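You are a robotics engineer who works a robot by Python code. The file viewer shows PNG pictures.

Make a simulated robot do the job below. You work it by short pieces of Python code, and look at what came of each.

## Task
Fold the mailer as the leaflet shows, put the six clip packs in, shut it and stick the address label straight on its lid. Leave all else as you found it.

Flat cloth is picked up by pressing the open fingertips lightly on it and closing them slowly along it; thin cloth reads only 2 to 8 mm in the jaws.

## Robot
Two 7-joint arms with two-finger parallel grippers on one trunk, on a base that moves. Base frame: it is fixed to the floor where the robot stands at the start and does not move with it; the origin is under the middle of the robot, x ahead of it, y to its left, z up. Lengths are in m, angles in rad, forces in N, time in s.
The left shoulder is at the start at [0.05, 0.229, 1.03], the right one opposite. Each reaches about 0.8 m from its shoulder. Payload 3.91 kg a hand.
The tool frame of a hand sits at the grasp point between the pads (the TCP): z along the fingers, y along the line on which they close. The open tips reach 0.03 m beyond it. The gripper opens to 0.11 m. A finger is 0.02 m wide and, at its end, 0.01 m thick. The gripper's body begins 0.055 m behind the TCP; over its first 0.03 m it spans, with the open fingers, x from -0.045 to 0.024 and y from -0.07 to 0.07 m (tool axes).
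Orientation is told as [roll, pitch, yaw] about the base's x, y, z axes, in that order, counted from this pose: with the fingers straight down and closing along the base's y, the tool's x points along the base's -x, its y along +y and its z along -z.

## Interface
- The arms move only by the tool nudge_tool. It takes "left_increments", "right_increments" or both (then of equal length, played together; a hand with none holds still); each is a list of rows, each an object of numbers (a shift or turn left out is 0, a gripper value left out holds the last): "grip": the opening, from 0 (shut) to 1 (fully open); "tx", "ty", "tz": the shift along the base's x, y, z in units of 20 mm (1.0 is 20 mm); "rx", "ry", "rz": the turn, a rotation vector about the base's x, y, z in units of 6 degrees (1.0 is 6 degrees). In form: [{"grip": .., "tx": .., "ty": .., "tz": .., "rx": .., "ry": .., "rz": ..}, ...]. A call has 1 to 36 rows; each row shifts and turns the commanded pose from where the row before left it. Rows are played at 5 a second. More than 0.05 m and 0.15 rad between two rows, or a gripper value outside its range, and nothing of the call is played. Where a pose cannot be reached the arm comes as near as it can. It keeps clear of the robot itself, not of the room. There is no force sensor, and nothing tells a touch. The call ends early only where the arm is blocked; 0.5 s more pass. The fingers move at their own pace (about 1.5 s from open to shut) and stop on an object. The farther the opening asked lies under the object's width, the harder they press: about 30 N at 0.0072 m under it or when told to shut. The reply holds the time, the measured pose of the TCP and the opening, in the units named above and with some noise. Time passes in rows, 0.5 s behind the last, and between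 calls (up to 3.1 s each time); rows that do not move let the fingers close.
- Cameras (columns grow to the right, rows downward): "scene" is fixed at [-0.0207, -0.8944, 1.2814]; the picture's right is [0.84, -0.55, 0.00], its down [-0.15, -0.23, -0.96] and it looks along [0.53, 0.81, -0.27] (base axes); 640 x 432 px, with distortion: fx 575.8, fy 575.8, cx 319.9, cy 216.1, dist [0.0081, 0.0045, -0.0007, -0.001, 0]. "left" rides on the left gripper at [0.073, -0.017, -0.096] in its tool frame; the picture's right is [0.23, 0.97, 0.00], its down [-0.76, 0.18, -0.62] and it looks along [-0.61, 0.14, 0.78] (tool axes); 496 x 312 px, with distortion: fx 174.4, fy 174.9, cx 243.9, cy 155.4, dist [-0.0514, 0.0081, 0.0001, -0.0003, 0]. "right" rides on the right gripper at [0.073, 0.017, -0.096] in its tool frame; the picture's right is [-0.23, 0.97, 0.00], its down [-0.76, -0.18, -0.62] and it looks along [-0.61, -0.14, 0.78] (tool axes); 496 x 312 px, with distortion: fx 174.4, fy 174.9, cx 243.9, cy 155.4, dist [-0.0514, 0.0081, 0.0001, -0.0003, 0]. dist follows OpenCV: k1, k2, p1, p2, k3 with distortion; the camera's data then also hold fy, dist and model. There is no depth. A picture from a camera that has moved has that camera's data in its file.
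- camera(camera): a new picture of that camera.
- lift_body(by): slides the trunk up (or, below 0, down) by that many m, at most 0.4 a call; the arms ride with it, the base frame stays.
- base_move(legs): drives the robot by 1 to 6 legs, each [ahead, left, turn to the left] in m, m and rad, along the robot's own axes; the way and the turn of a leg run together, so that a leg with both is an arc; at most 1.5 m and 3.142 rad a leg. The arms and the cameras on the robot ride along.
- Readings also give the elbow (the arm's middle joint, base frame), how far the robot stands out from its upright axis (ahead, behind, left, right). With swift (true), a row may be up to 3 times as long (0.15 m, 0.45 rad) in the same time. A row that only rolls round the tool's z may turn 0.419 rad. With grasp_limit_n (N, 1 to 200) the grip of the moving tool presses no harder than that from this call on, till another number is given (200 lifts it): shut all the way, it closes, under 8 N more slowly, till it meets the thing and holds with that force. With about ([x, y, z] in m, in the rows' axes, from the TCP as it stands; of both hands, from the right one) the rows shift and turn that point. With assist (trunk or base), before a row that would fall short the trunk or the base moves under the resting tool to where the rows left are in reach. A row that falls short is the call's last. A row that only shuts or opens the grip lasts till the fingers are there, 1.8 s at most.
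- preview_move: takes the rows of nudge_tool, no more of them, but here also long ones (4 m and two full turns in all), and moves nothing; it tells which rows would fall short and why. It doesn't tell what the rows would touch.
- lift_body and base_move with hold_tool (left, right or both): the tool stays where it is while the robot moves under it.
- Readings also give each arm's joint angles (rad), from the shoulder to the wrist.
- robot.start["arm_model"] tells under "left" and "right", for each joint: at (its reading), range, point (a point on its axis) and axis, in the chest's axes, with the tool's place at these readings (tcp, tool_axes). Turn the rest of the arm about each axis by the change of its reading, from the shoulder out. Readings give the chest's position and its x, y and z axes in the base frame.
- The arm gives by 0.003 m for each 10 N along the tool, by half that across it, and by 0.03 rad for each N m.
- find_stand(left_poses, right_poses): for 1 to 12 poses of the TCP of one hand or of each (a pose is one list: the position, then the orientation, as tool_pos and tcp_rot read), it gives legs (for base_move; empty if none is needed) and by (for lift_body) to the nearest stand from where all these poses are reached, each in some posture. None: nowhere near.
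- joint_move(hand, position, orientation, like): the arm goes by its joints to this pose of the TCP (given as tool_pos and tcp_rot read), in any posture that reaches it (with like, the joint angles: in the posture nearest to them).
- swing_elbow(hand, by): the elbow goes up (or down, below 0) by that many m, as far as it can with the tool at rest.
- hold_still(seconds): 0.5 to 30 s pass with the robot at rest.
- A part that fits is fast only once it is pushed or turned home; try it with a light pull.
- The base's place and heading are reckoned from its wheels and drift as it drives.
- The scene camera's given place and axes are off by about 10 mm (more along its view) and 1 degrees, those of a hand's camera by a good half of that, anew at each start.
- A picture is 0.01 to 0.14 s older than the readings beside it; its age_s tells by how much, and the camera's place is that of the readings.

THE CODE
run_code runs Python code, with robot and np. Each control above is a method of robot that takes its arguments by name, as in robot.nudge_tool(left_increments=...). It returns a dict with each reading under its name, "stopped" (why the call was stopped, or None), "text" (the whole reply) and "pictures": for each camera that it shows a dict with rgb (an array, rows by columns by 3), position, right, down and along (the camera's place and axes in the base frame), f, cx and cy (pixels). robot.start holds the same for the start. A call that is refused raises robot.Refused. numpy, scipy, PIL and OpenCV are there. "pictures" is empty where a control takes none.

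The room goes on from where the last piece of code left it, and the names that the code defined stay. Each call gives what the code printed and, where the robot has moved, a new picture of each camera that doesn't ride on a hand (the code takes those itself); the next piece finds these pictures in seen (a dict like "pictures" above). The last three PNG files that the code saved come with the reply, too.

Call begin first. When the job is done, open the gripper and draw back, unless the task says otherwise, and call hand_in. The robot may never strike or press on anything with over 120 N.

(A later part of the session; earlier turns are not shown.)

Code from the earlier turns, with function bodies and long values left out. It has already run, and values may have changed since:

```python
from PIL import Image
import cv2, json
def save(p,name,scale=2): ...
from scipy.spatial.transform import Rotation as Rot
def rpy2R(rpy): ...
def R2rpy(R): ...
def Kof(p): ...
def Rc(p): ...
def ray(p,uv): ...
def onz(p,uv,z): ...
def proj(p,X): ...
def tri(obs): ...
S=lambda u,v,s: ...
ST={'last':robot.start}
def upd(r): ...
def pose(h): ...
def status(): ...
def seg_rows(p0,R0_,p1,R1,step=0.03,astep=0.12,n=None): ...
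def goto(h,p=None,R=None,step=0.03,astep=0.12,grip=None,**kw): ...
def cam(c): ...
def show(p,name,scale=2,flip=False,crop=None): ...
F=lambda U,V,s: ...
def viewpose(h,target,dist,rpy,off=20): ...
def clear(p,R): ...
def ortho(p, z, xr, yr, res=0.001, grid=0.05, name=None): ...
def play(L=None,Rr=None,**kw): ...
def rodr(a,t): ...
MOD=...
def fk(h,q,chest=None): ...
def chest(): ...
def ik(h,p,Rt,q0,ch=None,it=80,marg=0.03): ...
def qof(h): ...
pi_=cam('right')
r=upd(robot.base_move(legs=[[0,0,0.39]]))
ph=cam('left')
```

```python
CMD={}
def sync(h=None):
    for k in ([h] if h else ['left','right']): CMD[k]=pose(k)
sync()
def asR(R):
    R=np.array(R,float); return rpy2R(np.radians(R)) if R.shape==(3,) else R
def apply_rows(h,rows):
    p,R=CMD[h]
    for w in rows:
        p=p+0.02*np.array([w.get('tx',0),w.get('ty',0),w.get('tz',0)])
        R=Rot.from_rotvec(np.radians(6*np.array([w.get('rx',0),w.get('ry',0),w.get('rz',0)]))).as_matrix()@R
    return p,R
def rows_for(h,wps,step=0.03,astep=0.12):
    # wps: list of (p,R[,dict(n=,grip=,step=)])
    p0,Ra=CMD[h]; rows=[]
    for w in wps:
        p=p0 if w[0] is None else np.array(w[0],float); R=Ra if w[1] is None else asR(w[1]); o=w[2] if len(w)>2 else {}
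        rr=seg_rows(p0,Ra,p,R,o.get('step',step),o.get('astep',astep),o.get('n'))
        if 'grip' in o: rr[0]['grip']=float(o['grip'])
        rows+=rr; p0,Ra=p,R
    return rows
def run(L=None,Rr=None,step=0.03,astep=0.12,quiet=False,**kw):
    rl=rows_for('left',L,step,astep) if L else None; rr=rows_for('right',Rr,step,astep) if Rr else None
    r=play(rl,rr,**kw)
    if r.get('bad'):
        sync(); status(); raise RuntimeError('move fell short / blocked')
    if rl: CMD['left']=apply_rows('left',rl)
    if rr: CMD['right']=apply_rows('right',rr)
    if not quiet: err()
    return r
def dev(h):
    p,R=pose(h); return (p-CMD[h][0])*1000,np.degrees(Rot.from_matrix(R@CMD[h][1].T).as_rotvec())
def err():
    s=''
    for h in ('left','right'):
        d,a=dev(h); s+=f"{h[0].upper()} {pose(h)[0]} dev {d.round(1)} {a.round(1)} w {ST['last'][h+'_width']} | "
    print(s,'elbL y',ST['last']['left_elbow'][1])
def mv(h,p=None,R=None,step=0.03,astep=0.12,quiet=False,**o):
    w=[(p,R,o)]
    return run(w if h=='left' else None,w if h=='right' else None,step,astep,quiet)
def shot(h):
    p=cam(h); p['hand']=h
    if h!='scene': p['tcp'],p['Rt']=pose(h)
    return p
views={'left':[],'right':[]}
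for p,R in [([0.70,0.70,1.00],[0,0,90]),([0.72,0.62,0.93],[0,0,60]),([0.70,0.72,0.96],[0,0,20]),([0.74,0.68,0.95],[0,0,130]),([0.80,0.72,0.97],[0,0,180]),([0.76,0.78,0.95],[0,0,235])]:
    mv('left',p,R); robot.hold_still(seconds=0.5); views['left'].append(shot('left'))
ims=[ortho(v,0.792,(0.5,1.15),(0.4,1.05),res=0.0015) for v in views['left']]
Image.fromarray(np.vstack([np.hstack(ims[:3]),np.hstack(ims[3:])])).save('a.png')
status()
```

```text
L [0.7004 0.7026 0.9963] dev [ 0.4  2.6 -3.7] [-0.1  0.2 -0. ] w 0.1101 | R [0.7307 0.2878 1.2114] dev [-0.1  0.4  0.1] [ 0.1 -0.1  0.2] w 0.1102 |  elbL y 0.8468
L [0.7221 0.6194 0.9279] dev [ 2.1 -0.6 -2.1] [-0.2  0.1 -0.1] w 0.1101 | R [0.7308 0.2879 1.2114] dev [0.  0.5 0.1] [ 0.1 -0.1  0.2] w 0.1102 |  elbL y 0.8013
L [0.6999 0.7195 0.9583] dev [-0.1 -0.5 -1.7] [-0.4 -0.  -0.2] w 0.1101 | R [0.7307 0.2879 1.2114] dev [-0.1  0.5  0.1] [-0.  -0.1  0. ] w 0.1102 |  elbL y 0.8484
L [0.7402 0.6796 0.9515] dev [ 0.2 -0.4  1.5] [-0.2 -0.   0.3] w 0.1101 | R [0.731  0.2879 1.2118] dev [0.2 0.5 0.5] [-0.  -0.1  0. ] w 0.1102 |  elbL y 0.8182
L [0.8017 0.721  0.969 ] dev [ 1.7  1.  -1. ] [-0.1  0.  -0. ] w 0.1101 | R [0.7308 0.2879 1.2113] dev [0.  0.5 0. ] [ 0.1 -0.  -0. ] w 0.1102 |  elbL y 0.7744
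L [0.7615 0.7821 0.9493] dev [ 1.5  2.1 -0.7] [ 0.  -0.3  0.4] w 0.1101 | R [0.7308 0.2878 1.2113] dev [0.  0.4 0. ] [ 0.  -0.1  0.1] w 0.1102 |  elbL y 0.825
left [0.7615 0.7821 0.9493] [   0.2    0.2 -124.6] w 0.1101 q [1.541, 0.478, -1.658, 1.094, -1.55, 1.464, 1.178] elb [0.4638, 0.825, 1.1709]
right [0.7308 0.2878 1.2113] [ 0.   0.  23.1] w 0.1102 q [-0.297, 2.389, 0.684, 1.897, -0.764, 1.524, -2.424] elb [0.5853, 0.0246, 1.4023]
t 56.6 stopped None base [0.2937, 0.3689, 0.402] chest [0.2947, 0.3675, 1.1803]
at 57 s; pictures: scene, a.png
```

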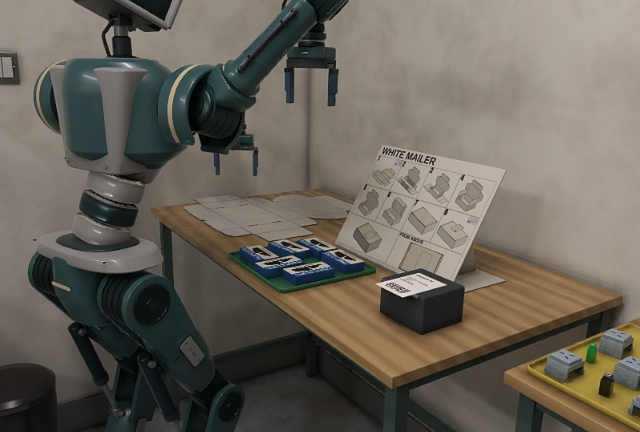

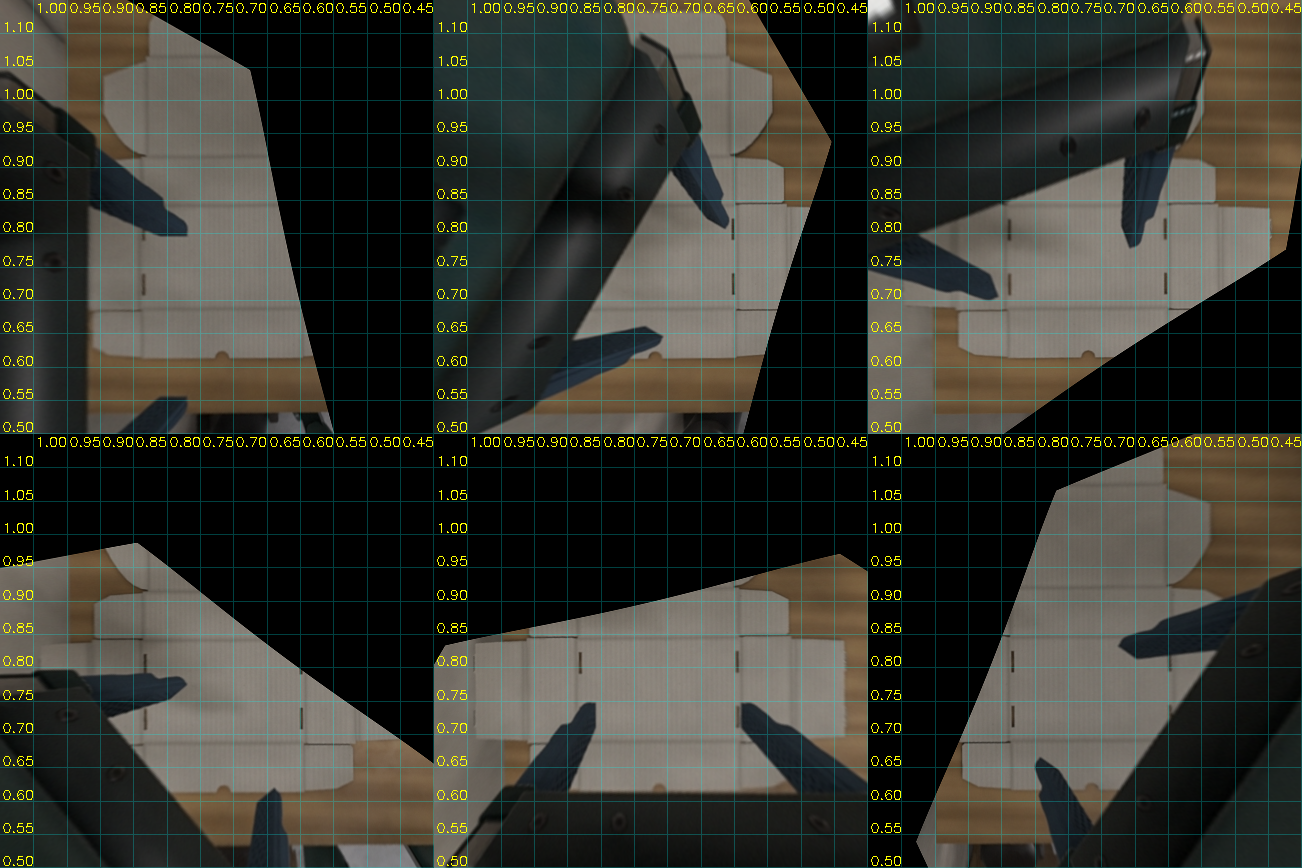

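```python
_run=run
def run(L=None,Rr=None,step=0.03,astep=0.12,quiet=False,settle=2,**kw):
    rl=rows_for('left',L,step,astep) if L else None; rr=rows_for('right',Rr,step,astep) if Rr else None
    n=max(len(rl or []),len(rr or []))
    if rl is not None: rl=rl+[{}]*(n-len(rl)+settle)
    if rr is not None: rr=rr+[{}]*(n-len(rr)+settle)
    r=play(rl,rr,**kw)
    if r.get('bad'):
        sync(); status(); raise RuntimeError('move fell short / blocked')
    if rl: CMD['left']=apply_rows('left',rl)
    if rr: CMD['right']=apply_rows('right',rr)
    if not quiet: err()
    return r
def hold(s=0.5): return upd(robot.hold_still(seconds=s))
for p,R in [([0.72,0.72,0.90],[0,0,170]),([0.68,0.68,0.89],[0,0,100])]:
    mv('left',p,R); views['left'].append(shot('left'))
mv('left',[0.55,0.85,1.02],[0,0,90])
for p,R in [([0.70,0.50,1.02],[0,0,15]),([0.68,0.60,0.95],[0,0,10]),([0.72,0.62,0.96],[0,0,-50]),([0.76,0.62,0.93],[0,0,-110]),([0.80,0.60,0.96],[0,0,-170]),([0.74,0.58,0.91],[0,0,-230]),([0.74,0.56,0.97],[0,0,-270])]:
    mv('right',p,R); views['right'].append(shot('right'))
ims=[ortho(v,0.792,(0.5,1.15),(0.4,1.05),res=0.002) for v in views['right']+views['left'][-1:]]
Image.fromarray(np.vstack([np.hstack(ims[:4]),np.hstack(ims[4:])])).save('a.png')
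status()
```

```text
L [0.7205 0.7213 0.8988] dev [ 0.5  1.3 -1.2] [0.3 0.  0.1] w 0.1101 | R [0.7307 0.2878 1.2114] dev [-0.1  0.4  0.1] [ 0.  -0.1  0.1] w 0.1102 |  elbL y 0.8369
L [0.6814 0.6826 0.8885] dev [ 1.4  2.6 -1.5] [ 0.1 -0.2  0.2] w 0.1101 | R [0.7307 0.2878 1.2114] dev [-0.1  0.4  0.1] [ 0.  -0.1 -0. ] w 0.1102 |  elbL y 0.8451
L [0.5525 0.8523 1.0198] dev [ 2.5  2.3 -0.2] [ 0.1 -0.4  0.1] w 0.1101 | R [0.731  0.2877 1.2112] dev [ 0.2  0.3 -0.1] [ 0.  -0.1 -0.1] w 0.1102 |  elbL y 0.9072
NOTE ['right hand out of reach, approached as far as the arm can: row 8 (row 8: joint 1, 2 at its end (1 is at the shoulder); short by 0.031 m and 0.017 rad)']
left [0.5525 0.8523 1.0195] [-0.3 -0.1 90.3] w 0.1101 q [1.745, 1.211, -1.691, 1.871, -1.501, 1.588, -1.312] elb [0.2566, 0.9084, 1.2003]
right [0.709  0.4329 1.0745] [ 0.1 -0.1 17.3] w 0.1102 q [-1.161, 2.562, 1.358, 1.902, -1.244, 1.48, -1.772] elb [0.7227, 0.1347, 1.2884]
t 66.8 stopped None base [0.2937, 0.3689, 0.402] chest [0.2938, 0.3682, 1.1808]
Traceback (most recent call last):
  File "code17", line 20, in <module>
    mv('right',p,R); views['right'].append(shot('right'))
    ~~^^^^^^^^^^^^^
  File "code16", line 41, in mv
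    return run(w if h=='left' else None,w if h=='right' else None,step,astep,quiet)
  File "code17", line 10, in run
    sync(); status(); raise RuntimeError('move fell short / blocked')
                      ^^^^^^^^^^^^^^^^^^^^^^^^^^^^^^^^^^^^^^^^^^^^^^^
RuntimeError: move fell short / blocked
at 67 s; pictures: scene
```

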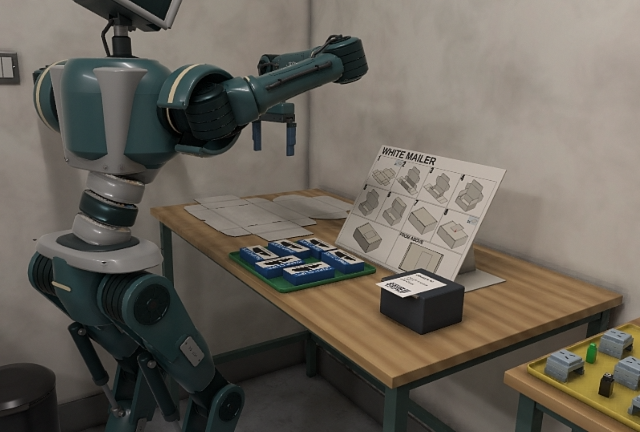

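```python
rng=np.random.default_rng(0)
def sols(h,p,R,n=40,ch=None):
    out=[];rg=MOD[h]['rg']
    for k in range(n):
        q,e=ik(h,np.array(p,float),asR(R),rng.uniform(rg[:,0],rg[:,1]),ch)
        if e<1e-3:
            m=np.min(np.minimum(q-rg[:,0],rg[:,1]-q)); out.append((m,q,fk(h,q,ch or chest())[2][3]))
    return sorted(out,key=lambda a:-a[0])
for m,q,e in sols('right',[0.70,0.30,1.15],[0,0,-40])[:12]: print(round(m,2),q,e)
```

```text
0.41 [ 2.4323  0.9589 -2.0064  2.1045 -1.022   1.5969 -0.9964] [0.6462 0.0047 1.3216]
0.4 [ 2.5653  0.9138 -2.1686  2.1042 -0.9708  1.5186 -1.0472] [0.6317 0.0072 1.3443]
0.3 [-0.5036  2.2615  0.8817  2.1043 -0.9371  1.4709 -1.0811] [0.6223 0.0101 1.358 ]
0.3 [ 2.2163  0.997  -1.7505  2.1043  2.0554 -1.7101  2.2099] [0.6649 0.0058 1.289 ]
0.15 [-1.0043  2.1387  1.4836  2.1043  2.0346 -1.7497  2.2304] [0.6709 0.0074 1.2778]
0.07 [ 1.7765  0.9779 -1.2344  2.1041 -1.1939  1.9365 -0.825 ] [0.6948 0.0219 1.2257]
0.05 [ 1.7326  0.9685 -1.1821  2.104  -1.2046  1.9619 -0.8143] [0.6975 0.0248 1.2189]
0.04 [ 2.8338  0.7331 -2.5228  2.1039  2.3394 -1.3141  1.9262] [0.5879 0.0283 1.4027]
0.04 [ 1.7226  0.9666 -1.17    2.1051 -1.2067  1.9677 -0.8114] [0.698  0.0253 1.2173]
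0.04 [ 1.7168  0.9644 -1.1631  2.1042  1.9331 -1.9715  2.3316] [0.6985 0.026  1.2164]
0.03 [ 1.7065  0.9624 -1.151   2.1043 -1.2111  1.9771 -0.8079] [0.699  0.0265 1.2148]
0.03 [-1.1219  2.1373  1.6215  2.1045  2.0056 -1.8081  2.2593] [0.6791 0.0106 1.2611]
at 67 s; pictures: none, as the robot has not moved
```

```python
mv('right',[0.70,0.30,1.18],[0,0,0])
r=upd(robot.joint_move(hand='right',position=[0.70,0.30,1.18],orientation=[0,0,float(np.radians(-20))],like=[2.43,0.96,-2.0,2.1,-1.02,1.6,-1.3])); print(r['text'].split('\n')[-1]); status(); sync('right')
```

```text
L [0.5525 0.8525 1.0194] dev [ 0.   0.2 -0.1] [0. 0. 0.] w 0.1101 | R [0.6984 0.2982 1.1807] dev [-1.6 -1.8  0.7] [ 0.4  0.1 -0.2] w 0.1102 |  elbL y 0.9084
chest axes: [[0.9203, 0.3912, 0.0002], [-0.3912, 0.9203, -0.0001], [-0.0002, 0.0, 1.0]]
left [0.5523 0.8518 1.0196] [-0.2 -0.1 90.3] w 0.1101 q [1.744, 1.21, -1.693, 1.871, -1.501, 1.588, -1.311] elb [0.2552, 0.9113, 1.2017]
right [0.6998 0.3013 1.1804] [ -0.1  -0.1 -19.9] w 0.1102 q [2.396, 0.955, -1.881, 2.047, -0.991, 1.7, -1.333] elb [0.6479, 0.008, 1.321]
t 74.9 stopped None base [0.2937, 0.3689, 0.402] chest [0.2945, 0.3682, 1.1821]
at 75 s; pictures: scene
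```

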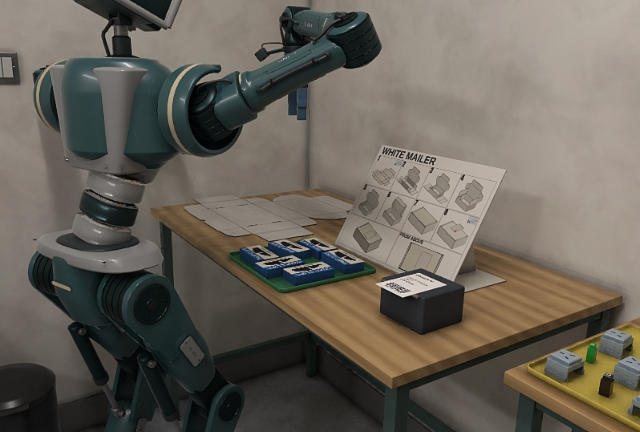

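```python
for p,R in [([0.70,0.50,1.02],[0,0,15]),([0.68,0.60,0.95],[0,0,10]),([0.72,0.62,0.96],[0,0,-50]),([0.76,0.66,0.95],[0,0,-110]),([0.80,0.62,0.96],[0,0,-170]),([0.74,0.60,0.91],[0,0,-230]),([0.74,0.56,0.97],[0,0,-270])]:
    mv('right',p,R); views['right'].append(shot('right'))
ims=[ortho(v,0.792,(0.5,1.15),(0.4,1.05),res=0.002) for v in views['right']+views['left'][-1:]]
Image.fromarray(np.vstack([np.hstack(ims[:4]),np.hstack(ims[4:])])).save('a.png')
status()
```

```text
L [0.5525 0.8521 1.0193] dev [ 0.  -0.2 -0.2] [-0.2  0.1 -0.2] w 0.1101 | R [0.6972 0.4997 1.0181] dev [-2.8 -0.3 -1.9] [-0.1  0.   0.1] w 0.1102 |  elbL y 0.9084
L [0.5526 0.8518 1.0195] dev [ 0.1 -0.5  0. ] [-0.1  0.1 -0.2] w 0.1101 | R [0.6794 0.6    0.9487] dev [-0.6  0.  -1.3] [-0.4  0.1  0. ] w 0.1102 |  elbL y 0.9084
L [0.5525 0.852  1.0193] dev [ 0.  -0.3 -0.2] [-0.2  0.2 -0.2] w 0.1101 | R [0.7181 0.6187 0.9622] dev [-1.9 -1.3  2.2] [-0.   0.1 -0.2] w 0.1102 |  elbL y 0.9084
L [0.5525 0.8519 1.0194] dev [ 0.  -0.4 -0.1] [-0.1  0.1 -0.2] w 0.1101 | R [0.7585 0.6575 0.9498] dev [-1.5 -2.5 -0.2] [ 0.  -0.  -0.1] w 0.1102 |  elbL y 0.9084
L [0.5516 0.8519 1.0179] dev [-0.9 -0.4 -1.6] [-0.2  0.1 -0.1] w 0.1101 | R [0.7975 0.6193 0.9595] dev [-2.5 -0.7 -0.5] [ 0.1  0.  -0.2] w 0.1102 |  elbL y 0.9084
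L [0.5516 0.8518 1.0182] dev [-0.9 -0.5 -1.3] [-0.2  0.1 -0.1] w 0.1101 | R [0.738  0.6003 0.9091] dev [-2.   0.3 -0.9] [-0.  -0.1 -0.2] w 0.1102 |  elbL y 0.9084
L [0.5519 0.8518 1.0179] dev [-0.6 -0.5 -1.6] [-0.2  0.2 -0.2] w 0.1101 | R [0.7379 0.5587 0.9696] dev [-2.1 -1.3 -0.4] [-0.1 -0.1 -0.3] w 0.1102 |  elbL y 0.9084
left [0.5519 0.8518 1.0179] [-0.1  0.1 90.1] w 0.1101 q [1.745, 1.21, -1.691, 1.871, -1.499, 1.59, -1.312] elb [0.256, 0.9084, 1.1983]
right [0.7379 0.5587 0.9696] [-0.1  0.1 89.7] w 0.1102 q [2.019, 0.01, -2.29, 1.407, -0.918, 1.035, 3.019] elb [0.6863, 0.3014, 1.3052]
t 90.0 stopped None base [0.2937, 0.3689, 0.402] chest [0.2949, 0.3688, 1.1804]
at 90 s; pictures: scene, a.png
```

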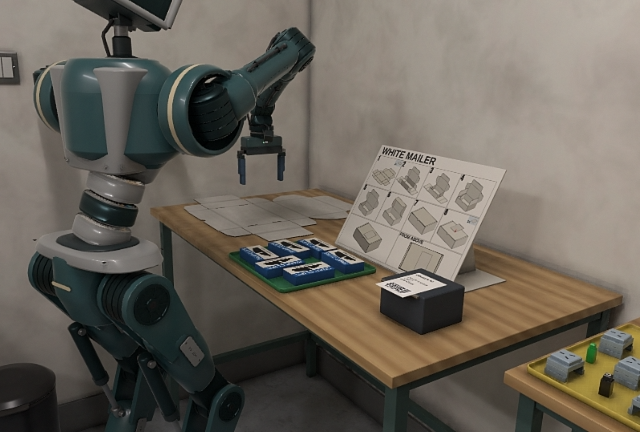

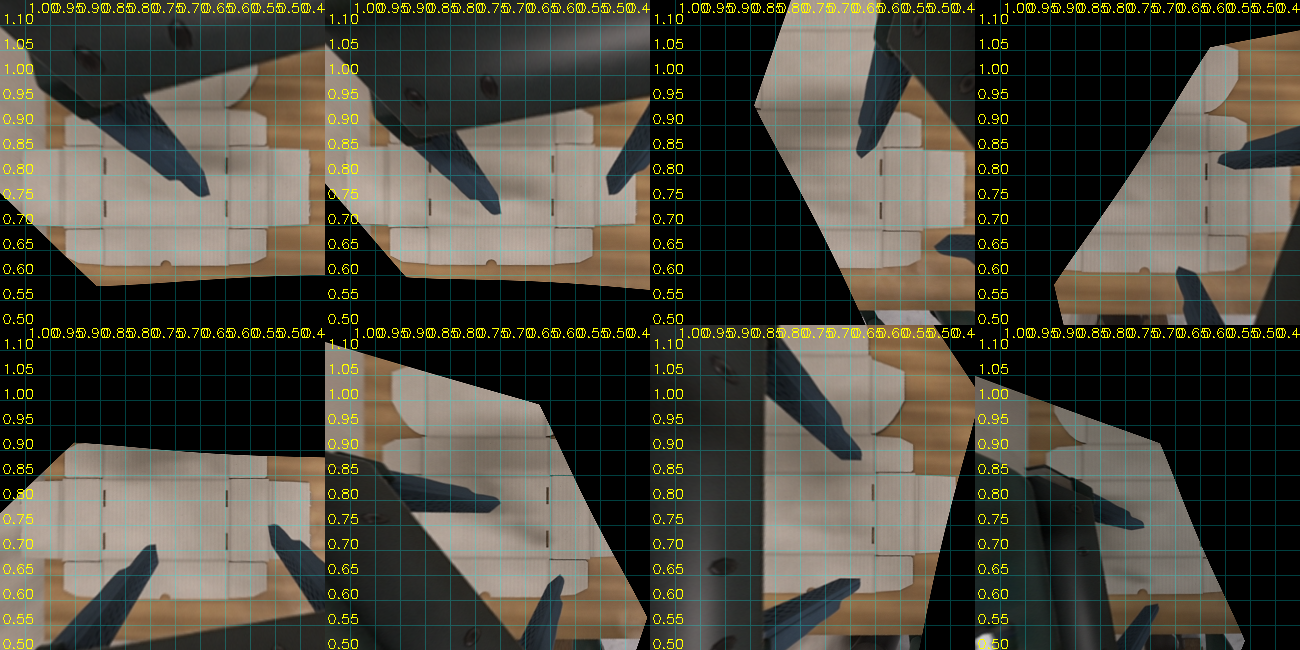

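```python
from scipy.optimize import least_squares
from scipy.ndimage import gaussian_filter, map_coordinates, binary_erosion
def polymask(h):
    m=np.ones((312,496),np.uint8)
    if h=='left': P=[(0,0),(200,0),(325,245),(400,360),(480,480),(545,550),(595,500),(550,385),(1000,460),(935,565),(935,635),(1040,600),(1190,480),(1230,390),(1380,60),(1340,0)]; s=3
    else: P=[(30,0),(165,180),(180,250),(300,370),(365,412),(378,360),(320,262),(660,215),(615,325),(640,350),(780,200),(815,100),(875,0)]; s=2
    cv2.fillPoly(m,[np.array([F(u,v,s) for u,v in P]).round().astype(np.int32)],0)
    return binary_erosion(m>0,iterations=5)
MASK={h:polymask(h) for h in ('left','right')}
CAL={'left':np.zeros(6),'right':np.zeros(6),'scene':np.zeros(6)}
def corr(p,c):
    q=dict(p); R=Rc(p); Rn=Rot.from_rotvec(c[3:]).as_matrix()@R
    q['position']=np.array(p['position'])+R.T@c[:3]; q['right'],q['down'],q['along']=Rn; return q
allv=views['left']+views['right']
def fitcal(x0,res,sig,sig2):
    xs=np.arange(0.57,1.10,res); ys=np.arange(0.42,0.94,res); X,Y=np.meshgrid(xs,ys,indexing='ij')
    G=[np.log(v['rgb'].astype(np.float32)+8)@np.array([0.1,0.2,0.7],np.float32) for v in allv]
    def samp(x,masks=None):
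        P=np.stack([X.ravel(),Y.ravel(),np.full(X.size,x[12])],1); out=[];ms=[]
        for i,v in enumerate(allv):
            q=corr(v,x[:6] if v['hand']=='left' else x[6:12]); uv=proj(q,P).reshape(X.shape+(2,))
            g=map_coordinates(G[i],[uv[...,1],uv[...,0]],order=1,mode='nearest')
            if masks is None:
                c=((P-q['position'])@Rc(q).T); ok=((c[:,2]>0.02)&((c[:,0]**2+c[:,1]**2)<3*c[:,2]**2)&(np.linalg.norm(c,axis=1)<0.45)).reshape(X.shape)
                m=(map_coordinates(MASK[v['hand']].astype(float),[uv[...,1],uv[...,0]],order=0)>0.5)&ok
            else: m=masks[i]
            mf=m.astype(float); hp=gaussian_filter(g*mf,sig)/(gaussian_filter(mf,sig)+1e-6)-gaussian_filter(g*mf,sig2)/(gaussian_filter(mf,sig2)+1e-6)
            out.append(hp); ms.append(m)
        return np.array(out),np.array(ms)
    _,M=samp(x0); Me=np.array([binary_erosion(m,iterations=int(sig2)) for m in M])
    def res_(x):
        o,_=samp(x,M); mean=(o*Me).sum(0)/np.maximum(Me.sum(0),1)
        return np.r_[((o-mean)[Me]),x[:12]*3]
    x=x0.copy()
    for it in range(6):
        r0=res_(x); J=np.stack([(res_(x+np.eye(13)[k]*3e-4)-res_(x-np.eye(13)[k]*3e-4))/6e-4 for k in range(13)],1)
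        x=x-np.linalg.lstsq(J,r0,rcond=None)[0]
    print(np.sqrt((r0**2).mean()),x); return x
x=np.zeros(13); x[12]=0.792
x=fitcal(x,0.004,1.5,5); x=fitcal(x,0.002,1.0,4)
CAL['left']=x[:6]; CAL['right']=x[6:12]; ZB=x[12]
def mosaic(vs,z,xr,yr,res):
    acc=0;w=0
    for v in vs:
        q=corr(v,CAL[v['hand']]); im=ortho(q,z,xr,yr,res,grid=0).astype(float)
        q2=dict(q); q2['rgb']=np.repeat((MASK[v['hand']]*255).astype(np.uint8)[...,None],3,2); m=(ortho(q2,z,xr,yr,res,grid=0)>250).astype(float)
        xs=np.arange(xr[1],xr[0],-res); ys=np.arange(yr[1],yr[0],-res); X,Y=np.meshgrid(xs,ys,indexing='ij')
        d2=(X-q['position'][0])**2+(Y-q['position'][1])**2+(z-q['position'][2])**2
        m=m*gaussian_filter(m[...,0],8)[...,None]**4/d2[...,None]**3
        acc=acc+im*m; w=w+m
    return np.clip(acc/np.maximum(w,1e-9)*1.3,0,255).astype(np.uint8)
mo=mosaic(allv,ZB,(0.50,1.17),(0.36,1.04),0.0005); Image.fromarray(mo).save('a.png')
```

```text
0.014843832844143387 [-0.0011 -0.0068  0.0029 -0.0017  0.0063  0.0002  0.001  -0.0183  0.0108
  0.0057 -0.0017  0.006   0.7799]
0.014554556159198309 [ 0.0001 -0.0065  0.0017 -0.0009  0.0089 -0.0002  0.0004 -0.0174  0.0093
  0.0049 -0.0024  0.0041  0.78  ]
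at 90 s; pictures: a.png
```

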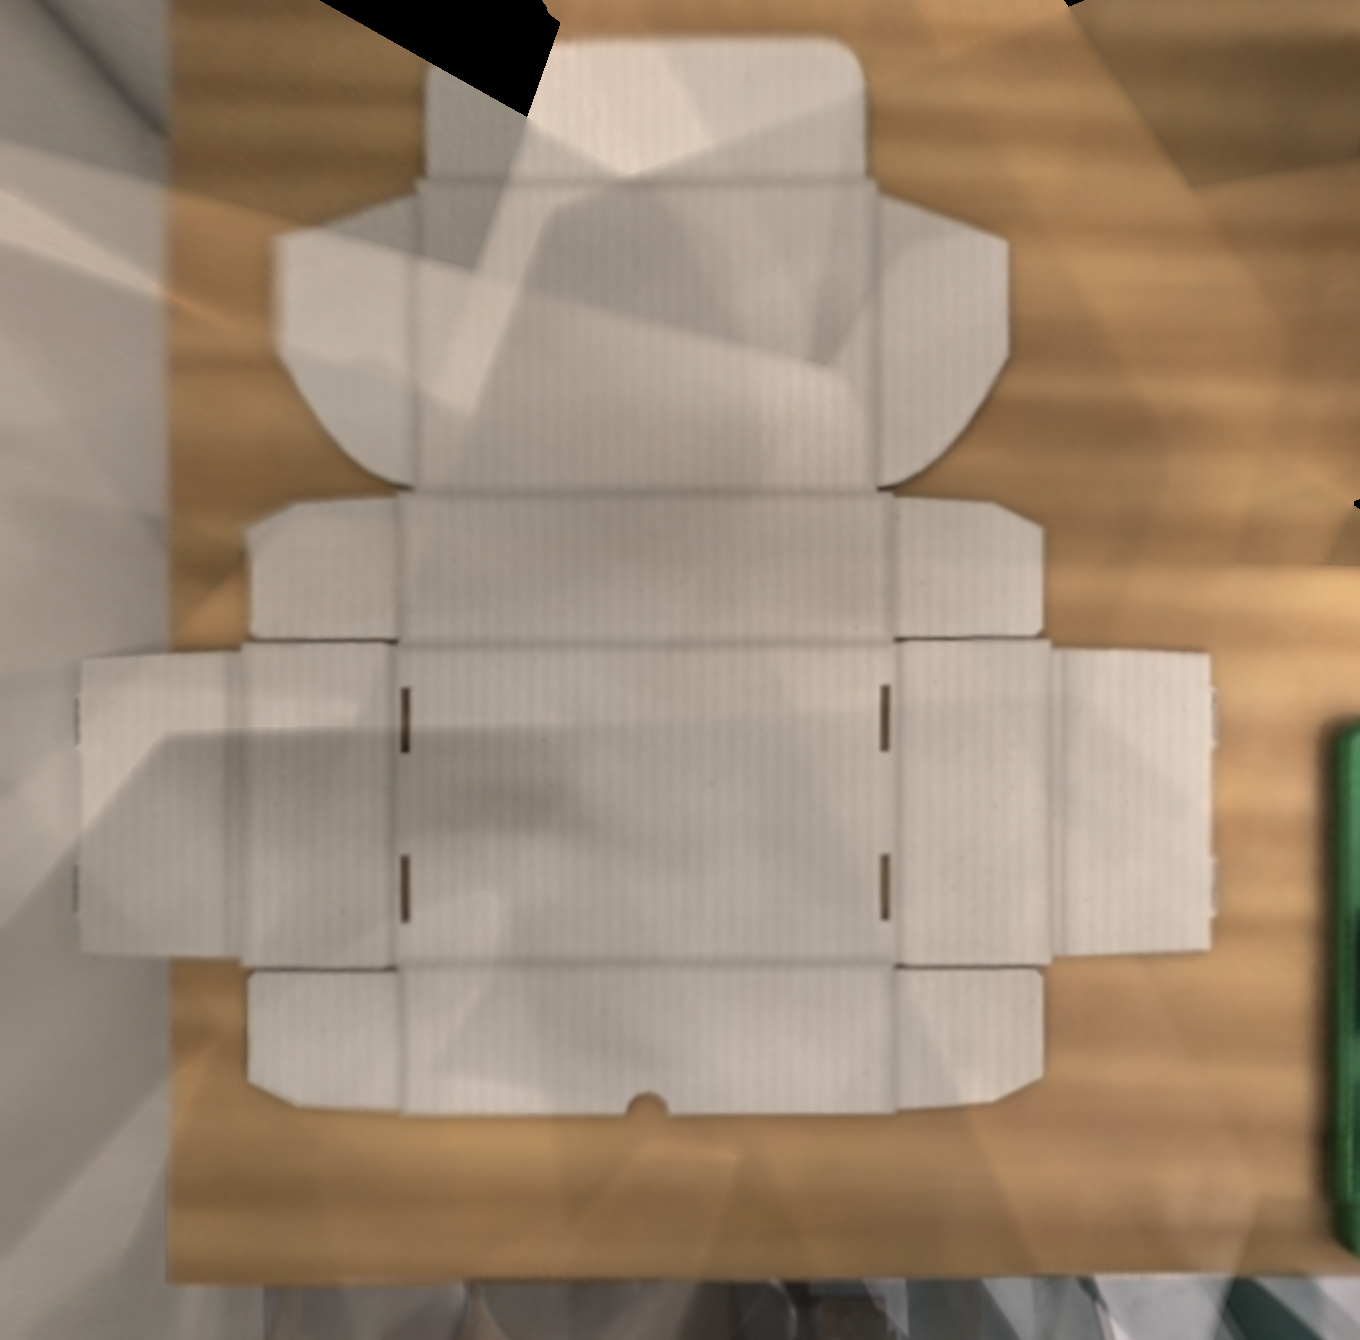

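```python
mv('right',[0.66,0.50,0.95],[0,0,-160],grip=0)
mv('right',[0.60,0.47,0.87],[0,0,-60])
mv('right',[0.59,0.47,0.835],[0,0,-60])
def probe(h,dirv,maxd,stepd=0.001,thr=1.3,verbose=True):
    dirv=np.array(dirv,float); hold(0.5); d0=dev(h)[0]@dirv; log=[]
    for i in range(int(round(maxd/stepd))):
        run(*(([(CMD[h][0]+dirv*stepd,None)],None) if h=='left' else (None,[(CMD[h][0]+dirv*stepd,None)])),quiet=True,settle=0)
        d=dev(h)[0]@dirv-d0; log.append((round(float(pose(h)[0]@dirv),4),round(float(d),1)))
        if -d>thr: break
    if verbose: print(log)
    return log
lg=probe('right',[0,0,-1],0.03,0.0015,thr=2.2); err()
pt=shot('right'); show(pt,'a.png',3,True)
```

```text
L [0.5517 0.8518 1.0181] dev [-0.8 -0.5 -1.4] [-0.2  0.1 -0.2] w 0.1101 | R [0.6584 0.4991 0.9493] dev [-1.6 -0.9 -0.7] [ 0.  -0.4 -0. ] w 0.0 |  elbL y 0.9083
L [0.5517 0.8518 1.018 ] dev [-0.8 -0.5 -1.5] [-0.2  0.2 -0.2] w 0.1101 | R [0.5973 0.4681 0.869 ] dev [-2.7 -1.9 -1. ] [ 0.1 -0.3 -0.1] w 0.0 |  elbL y 0.9062
L [0.5516 0.8518 1.018 ] dev [-0.9 -0.5 -1.5] [-0.3  0.2 -0.1] w 0.1101 | R [0.5872 0.4667 0.8326] dev [-2.8 -3.3 -2.4] [ 0.1 -0.3 -0.3] w 0.0 |  elbL y 0.9084
[(-0.8322, -0.8), (-0.8296, 0.3), (-0.8292, -0.8), (-0.8292, -2.3)]
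L [0.5516 0.8516 1.0182] dev [-0.9 -0.7 -1.3] [-0.1  0.1 -0.2] w 0.1101 | R [0.588  0.4666 0.8292] dev [-2.  -3.4  0.2] [ 0.1 -0.3 -0.3] w 0.0 |  elbL y 0.9084
at 100 s; pictures: scene, a.png
```

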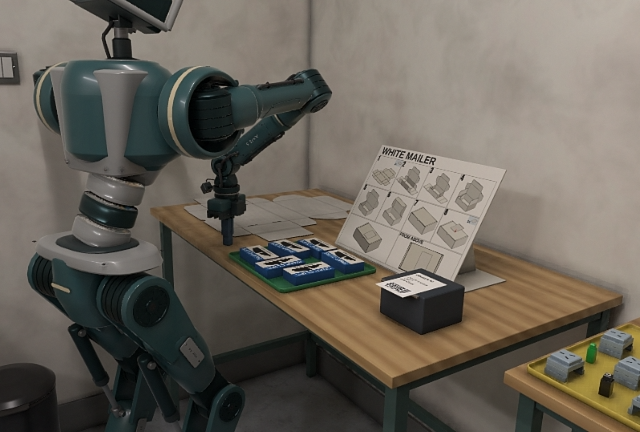

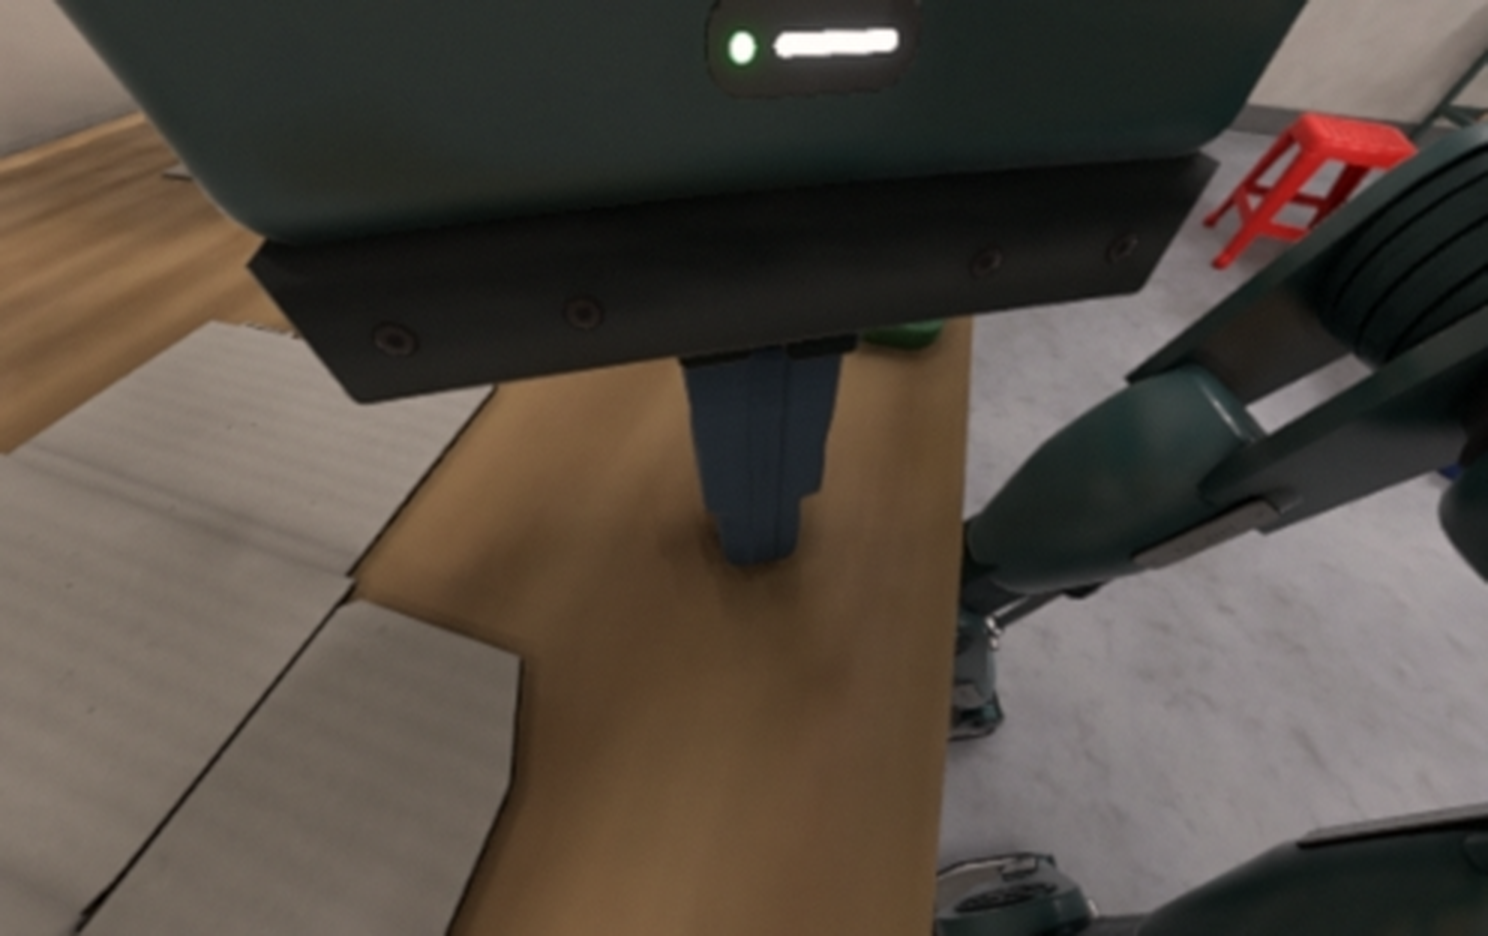

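```python
ZT=0.7995
mv('right',CMD['right'][0]+[0,0,0.02]); hold(1); sync()
dz=0.8015-ZB
for h in ('left','right'):
    v=views[h][0]; CAL[h]=(x[:6] if h=='left' else x[6:12]).copy(); CAL[h][:3]+=Rc(v)@np.array([0,0,dz]); print(h,CAL[h])
ZB=0.8015
def C(p): return corr(p,CAL[p['hand']])
def drawpts(p,P,scale=3,flip=True,lines=None,crop=None,gain=1.0):
    q=C(p); im=cv2.resize(np.clip(p['rgb']*gain,0,255).astype(np.uint8),None,fx=scale,fy=scale,interpolation=cv2.INTER_CUBIC)
    for X in P:
        u=(proj(q,X)[0]+.5)*scale-.5; cv2.circle(im,(int(round(u[0])),int(round(u[1]))),2,(255,0,0),-1)
    for Ln in lines or []:
        Ln=np.array(Ln); pts=np.vstack([np.linspace(Ln[i],Ln[i+1],8) for i in range(len(Ln)-1)])
        c=(pts-q['position'])@Rc(q).T; ok=(c[:,2]>0.01)&((c[:,0]**2+c[:,1]**2)<4*c[:,2]**2)
        u=(proj(q,pts)+.5)*scale-.5
        for i in range(len(u)-1):
            if ok[i] and ok[i+1]: cv2.line(im,tuple(int(a) for a in u[i].round()),tuple(int(a) for a in u[i+1].round()),(255,0,0),1,cv2.LINE_AA)
    if crop: im=im[crop[1]*scale:crop[3]*scale,crop[0]*scale:crop[2]*scale]
    return im[::-1,::-1] if flip else im
def fingerlines(p,w):
    out=[]
    for s in (-1,1):
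        out.append([p['tcp']+p['Rt']@np.array([a,s*(w/2+b),0.03]) for a,b in ((-.01,0),(.01,0),(.01,.01),(-.01,.01),(-.01,0))])
        out.append([p['tcp']+p['Rt']@np.array([0.01,s*w/2,z]) for z in (0.03,-0.055)])
    return out
ims=[drawpts(v,[],4,lines=fingerlines(v,w),crop=(120,60,380,200),gain=1.8) for v,w in ((views['left'][-2],0.11),(views['right'][1],0.11))]+[drawpts(pt,[],4,lines=fingerlines(pt,0),crop=(120,60,380,200),gain=1.8)]
Image.fromarray(np.vstack(ims)[::1]).resize((780,1260)).save('a.png')
show(pt,'b.png',6,True,crop=(290,0,496,210))
```

```text
L [0.5517 0.8519 1.0179] dev [-0.8 -0.4 -1.6] [-0.2  0.2 -0.2] w 0.1101 | R [0.5871 0.4656 0.8463] dev [-2.9 -4.4 -2.7] [ 0.2 -0.2 -0.3] w 0.0 |  elbL y 0.9084
left [ 0.0002  0.0069 -0.0152 -0.0009  0.0089 -0.0002]
right [ 0.0004 -0.004  -0.0076  0.0049 -0.0024  0.0041]
at 102 s; pictures: scene, a.png, b.png
```

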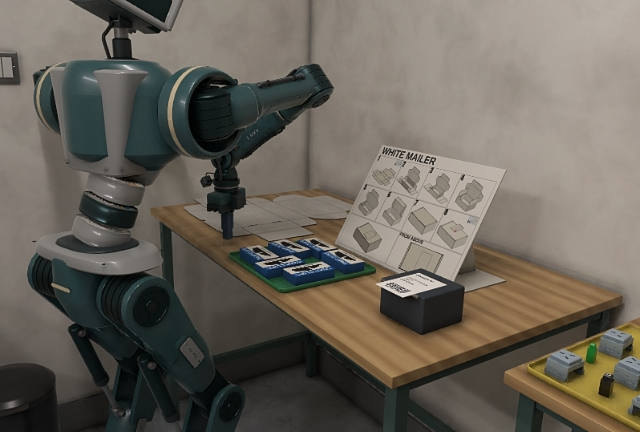

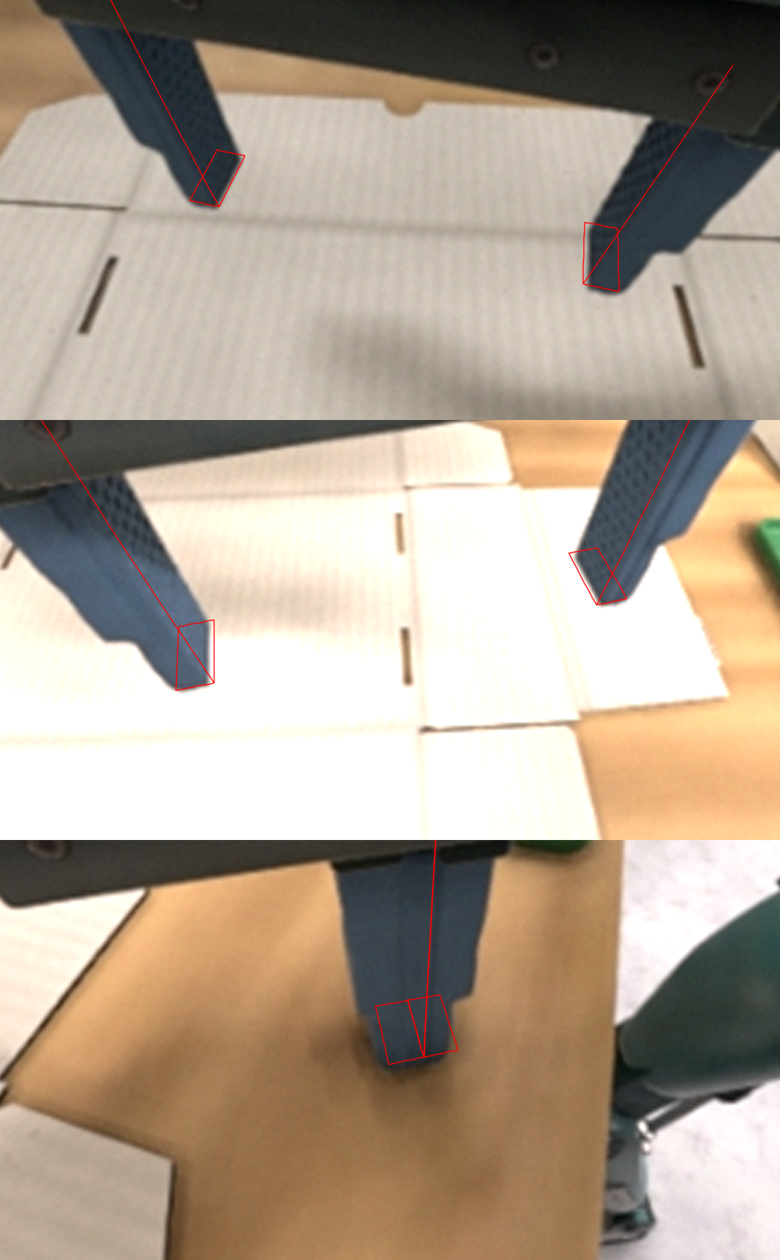

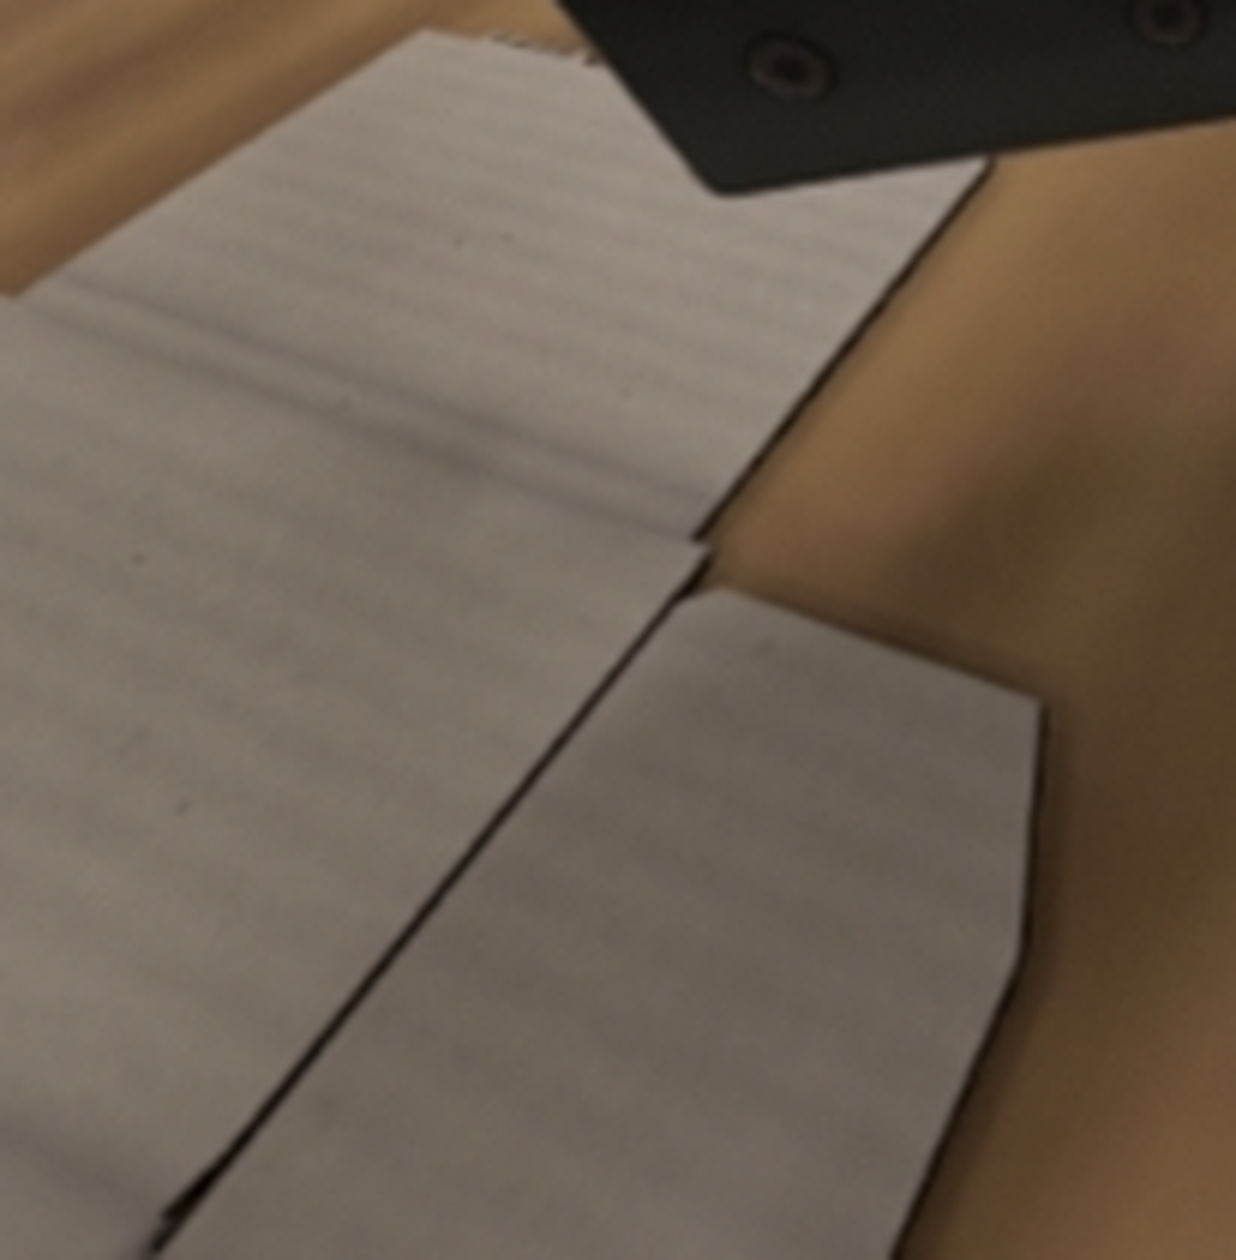

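```python
# blank model: box frame origin = centre of base top, x toward back, y left
Dh,Wh,Hf,Hb,Hs,Sp,Hi,Ld,Lw,Tk=0.0798,0.1272,0.0745,0.077,0.075,0.007,0.0735,0.155,0.115,0.072
def T(R=np.eye(3),t=(0,0,0)):
    M=np.eye(4);M[:3,:3]=R;M[:3,3]=t;return M
def hinge(pt,ax,deg):
    R=rodr(np.array(ax,float),np.radians(deg)); pt=np.array(pt,float); return T(R,pt-R@pt)
BOX=dict(x=0.7677,y=0.7172,yaw=0.3,F=0,K=0,D=0,T=0,FL=0,FR=0,KL=0,KR=0,DL=0,DR=0,SL=0,SR=0,IL=0,IR=0)
def frames(b):
    B=T(Rot.from_euler('z',b['yaw'],degrees=True).as_matrix(),(b['x'],b['y'],ZB)); f={'B':B}
    f['F']=B@hinge((-Dh,0,0),(0,1,0),b['F']); f['K']=B@hinge((Dh,0,0),(0,-1,0),b['K'])
    f['D']=f['K']@hinge((Dh+Hb,0,0),(0,-1,0),b['D']); f['T']=f['D']@hinge((Dh+Hb+Ld,0,0),(0,-1,0),b['T'])
    for n,s in (('L',1),('R',-1)):
        f['F'+n]=f['F']@hinge((0,s*0.123,0),(s,0,0),b['F'+n]); f['K'+n]=f['K']@hinge((0,s*0.123,0),(s,0,0),b['K'+n])
        f['D'+n]=f['D']@hinge((0,s*Lw,0),(s,0,0),b['D'+n]); f['S'+n]=B@hinge((0,s*Wh,0),(s,0,0),b['S'+n])
        f['P'+n]=f['S'+n]@hinge((0,s*(Wh+Hs),0),(s,0,0),b['I'+n]/2); f['I'+n]=f['P'+n]@hinge((0,s*(Wh+Hs+Sp),0),(s,0,0),b['I'+n]/2)
    return f
def rect(x0,x1,y0,y1): return [(x0,y0),(x1,y0),(x1,y1),(x0,y1)]
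x1=Dh+Hb; x2=x1+Ld
POLY={'B':rect(-Dh,Dh,-Wh,Wh),'F':rect(-Dh-Hf,-Dh,-.123,.123),'K':rect(Dh,x1,-.123,.123),'D':rect(x1,x2,-Lw,Lw),
 'T':[(x2,-.11),(x2+.052,-.11),(x2+.066,-.104),(x2+Tk,-.09),(x2+Tk,.09),(x2+.066,.104),(x2+.052,.11),(x2,.11)]}
for n,s in (('L',1),('R',-1)):
    POLY['F'+n]=[(-Dh-.003,s*.123),(-Dh-.003,s*.199),(-Dh-.057,s*.199),(-Dh-.069,s*.175),(-Dh-.073,s*.123)]
    POLY['K'+n]=[(Dh+.003,s*.123),(Dh+.003,s*.199),(Dh+.058,s*.199),(Dh+.070,s*.175),(Dh+.074,s*.123)]
    POLY['D'+n]=[(x1+.001,s*Lw),(x1+.008,s*.135),(x1+.032,s*.16),(x1+.068,s*.182),(x1+.125,s*.182),(x1+.148,s*Lw)]
    POLY['S'+n]=rect(-.081,.081,s*Wh,s*(Wh+Hs)); POLY['P'+n]=rect(-.077,.077,s*(Wh+Hs),s*(Wh+Hs+Sp))
    POLY['I'+n]=[(-.077,s*(Wh+Hs+Sp)),(.077,s*(Wh+Hs+Sp)),(.074,s*(Wh+Hs+Sp+Hi)),(-.074,s*(Wh+Hs+Sp+Hi))]
def PW(name,xy,b=None,z=0): return (frames(b or BOX)[name]@np.array([xy[0],xy[1],z,1]))[:3]
def boxlines(b=None,only=None):
    f=frames(b or BOX); out=[]
    for n,P in POLY.items():
        if only and n not in only: continue
        out.append([(f[n]@np.array([a,c,0,1]))[:3] for a,c in P+P[:1]])
    for s in (1,-1):
        for a in (0.042,-0.042): out.append([(f['B']@np.array([a+d,s*0.12,0,1]))[:3] for d in (-0.0165,0.0165)])
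    return out
def over(p,name,b=None,scale=3,crop=(0,0,496,220),gain=1.2,only=None):
    Image.fromarray(np.ascontiguousarray(drawpts(p,[],scale,flip=p['hand']!='scene',lines=boxlines(b,only),crop=crop,gain=gain))).save(name)
over(views['right'][0],'a.png',scale=2)
mv('right',[0.60,0.44,0.96],[0,0,-20])
mv('left',[0.76,0.72,0.90],[0,0,90])
mv('left',[0.76,0.72,0.838]); 
lg=probe('left',[0,0,-1],0.012,0.001,thr=1.8); err()
```

```text
L [0.5516 0.8519 1.0182] dev [-0.1  0.1  0.2] [0.1 0.  0. ] w 0.1101 | R [0.6002 0.444  0.9612] dev [0.2 4.  1.2] [-0.4  0.3  0.3] w 0.0 |  elbL y 0.9092
L [0.7584 0.7211 0.9007] dev [-1.6  1.1  0.7] [-0.1  0.1  0.1] w 0.1101 | R [0.6001 0.4442 0.9611] dev [0.1 4.2 1.1] [-0.4  0.2  0.3] w 0.0 |  elbL y 0.8054
L [0.7581 0.722  0.8361] dev [-1.9  2.  -1.9] [-0.2 -0.1  0. ] w 0.1101 | R [0.6004 0.4439 0.9609] dev [0.4 3.9 0.9] [-0.2  0.3  0.2] w 0.0 |  elbL y 0.7958
[(-0.8372, -1.8)]
L [0.7602 0.7216 0.8372] dev [0.2 1.6 0.2] [-0.1 -0.2  0.2] w 0.1101 | R [0.6004 0.4439 0.9608] dev [0.4 3.9 0.8] [-0.2  0.2  0.3] w 0.0 |  elbL y 0.7933
at 109 s; pictures: scene, a.png
```

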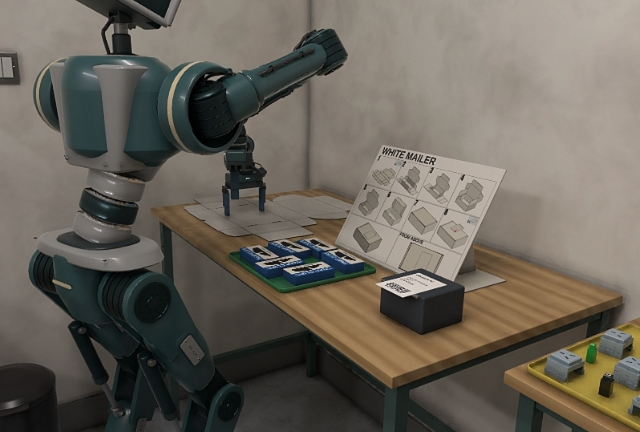

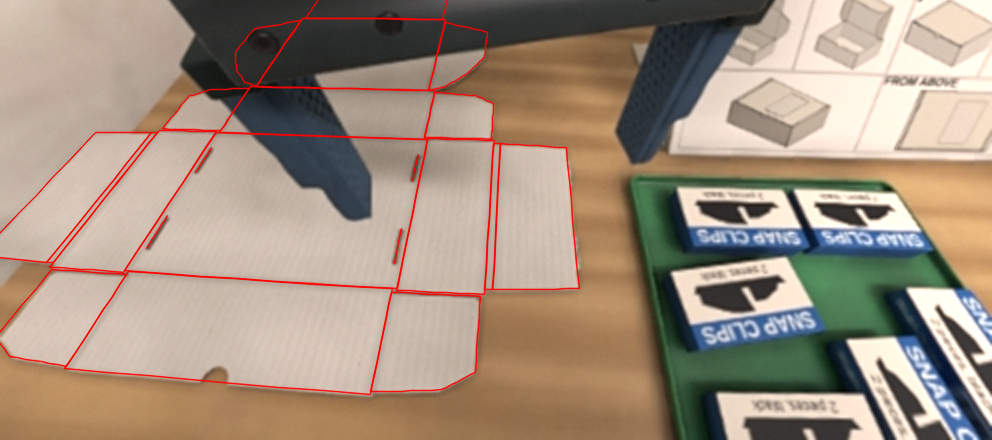

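```python
def mvh(h,wps,**k): return run(wps if h=='left' else None,wps if h=='right' else None,**k)
def rel(h,d,**k): return mvh(h,[(CMD[h][0]+np.array(d,float),None)],**k)
def steps(h,d,n):
    log=[]
    for i in range(n):
        rel(h,d,quiet=True,settle=0); log.append((pose(h)[0][2],dev(h)[0][2]))
    print(' '.join('%.4f/%.1f'%l for l in log))
steps('left',[0,0,-0.001],9)
```

```text
0.8360/0.0 0.8360/1.0 0.8347/0.7 0.8346/1.6 0.8328/0.8 0.8334/2.4 0.8334/3.4 0.8334/4.4 0.8333/5.3
at 113 s; pictures: scene
```

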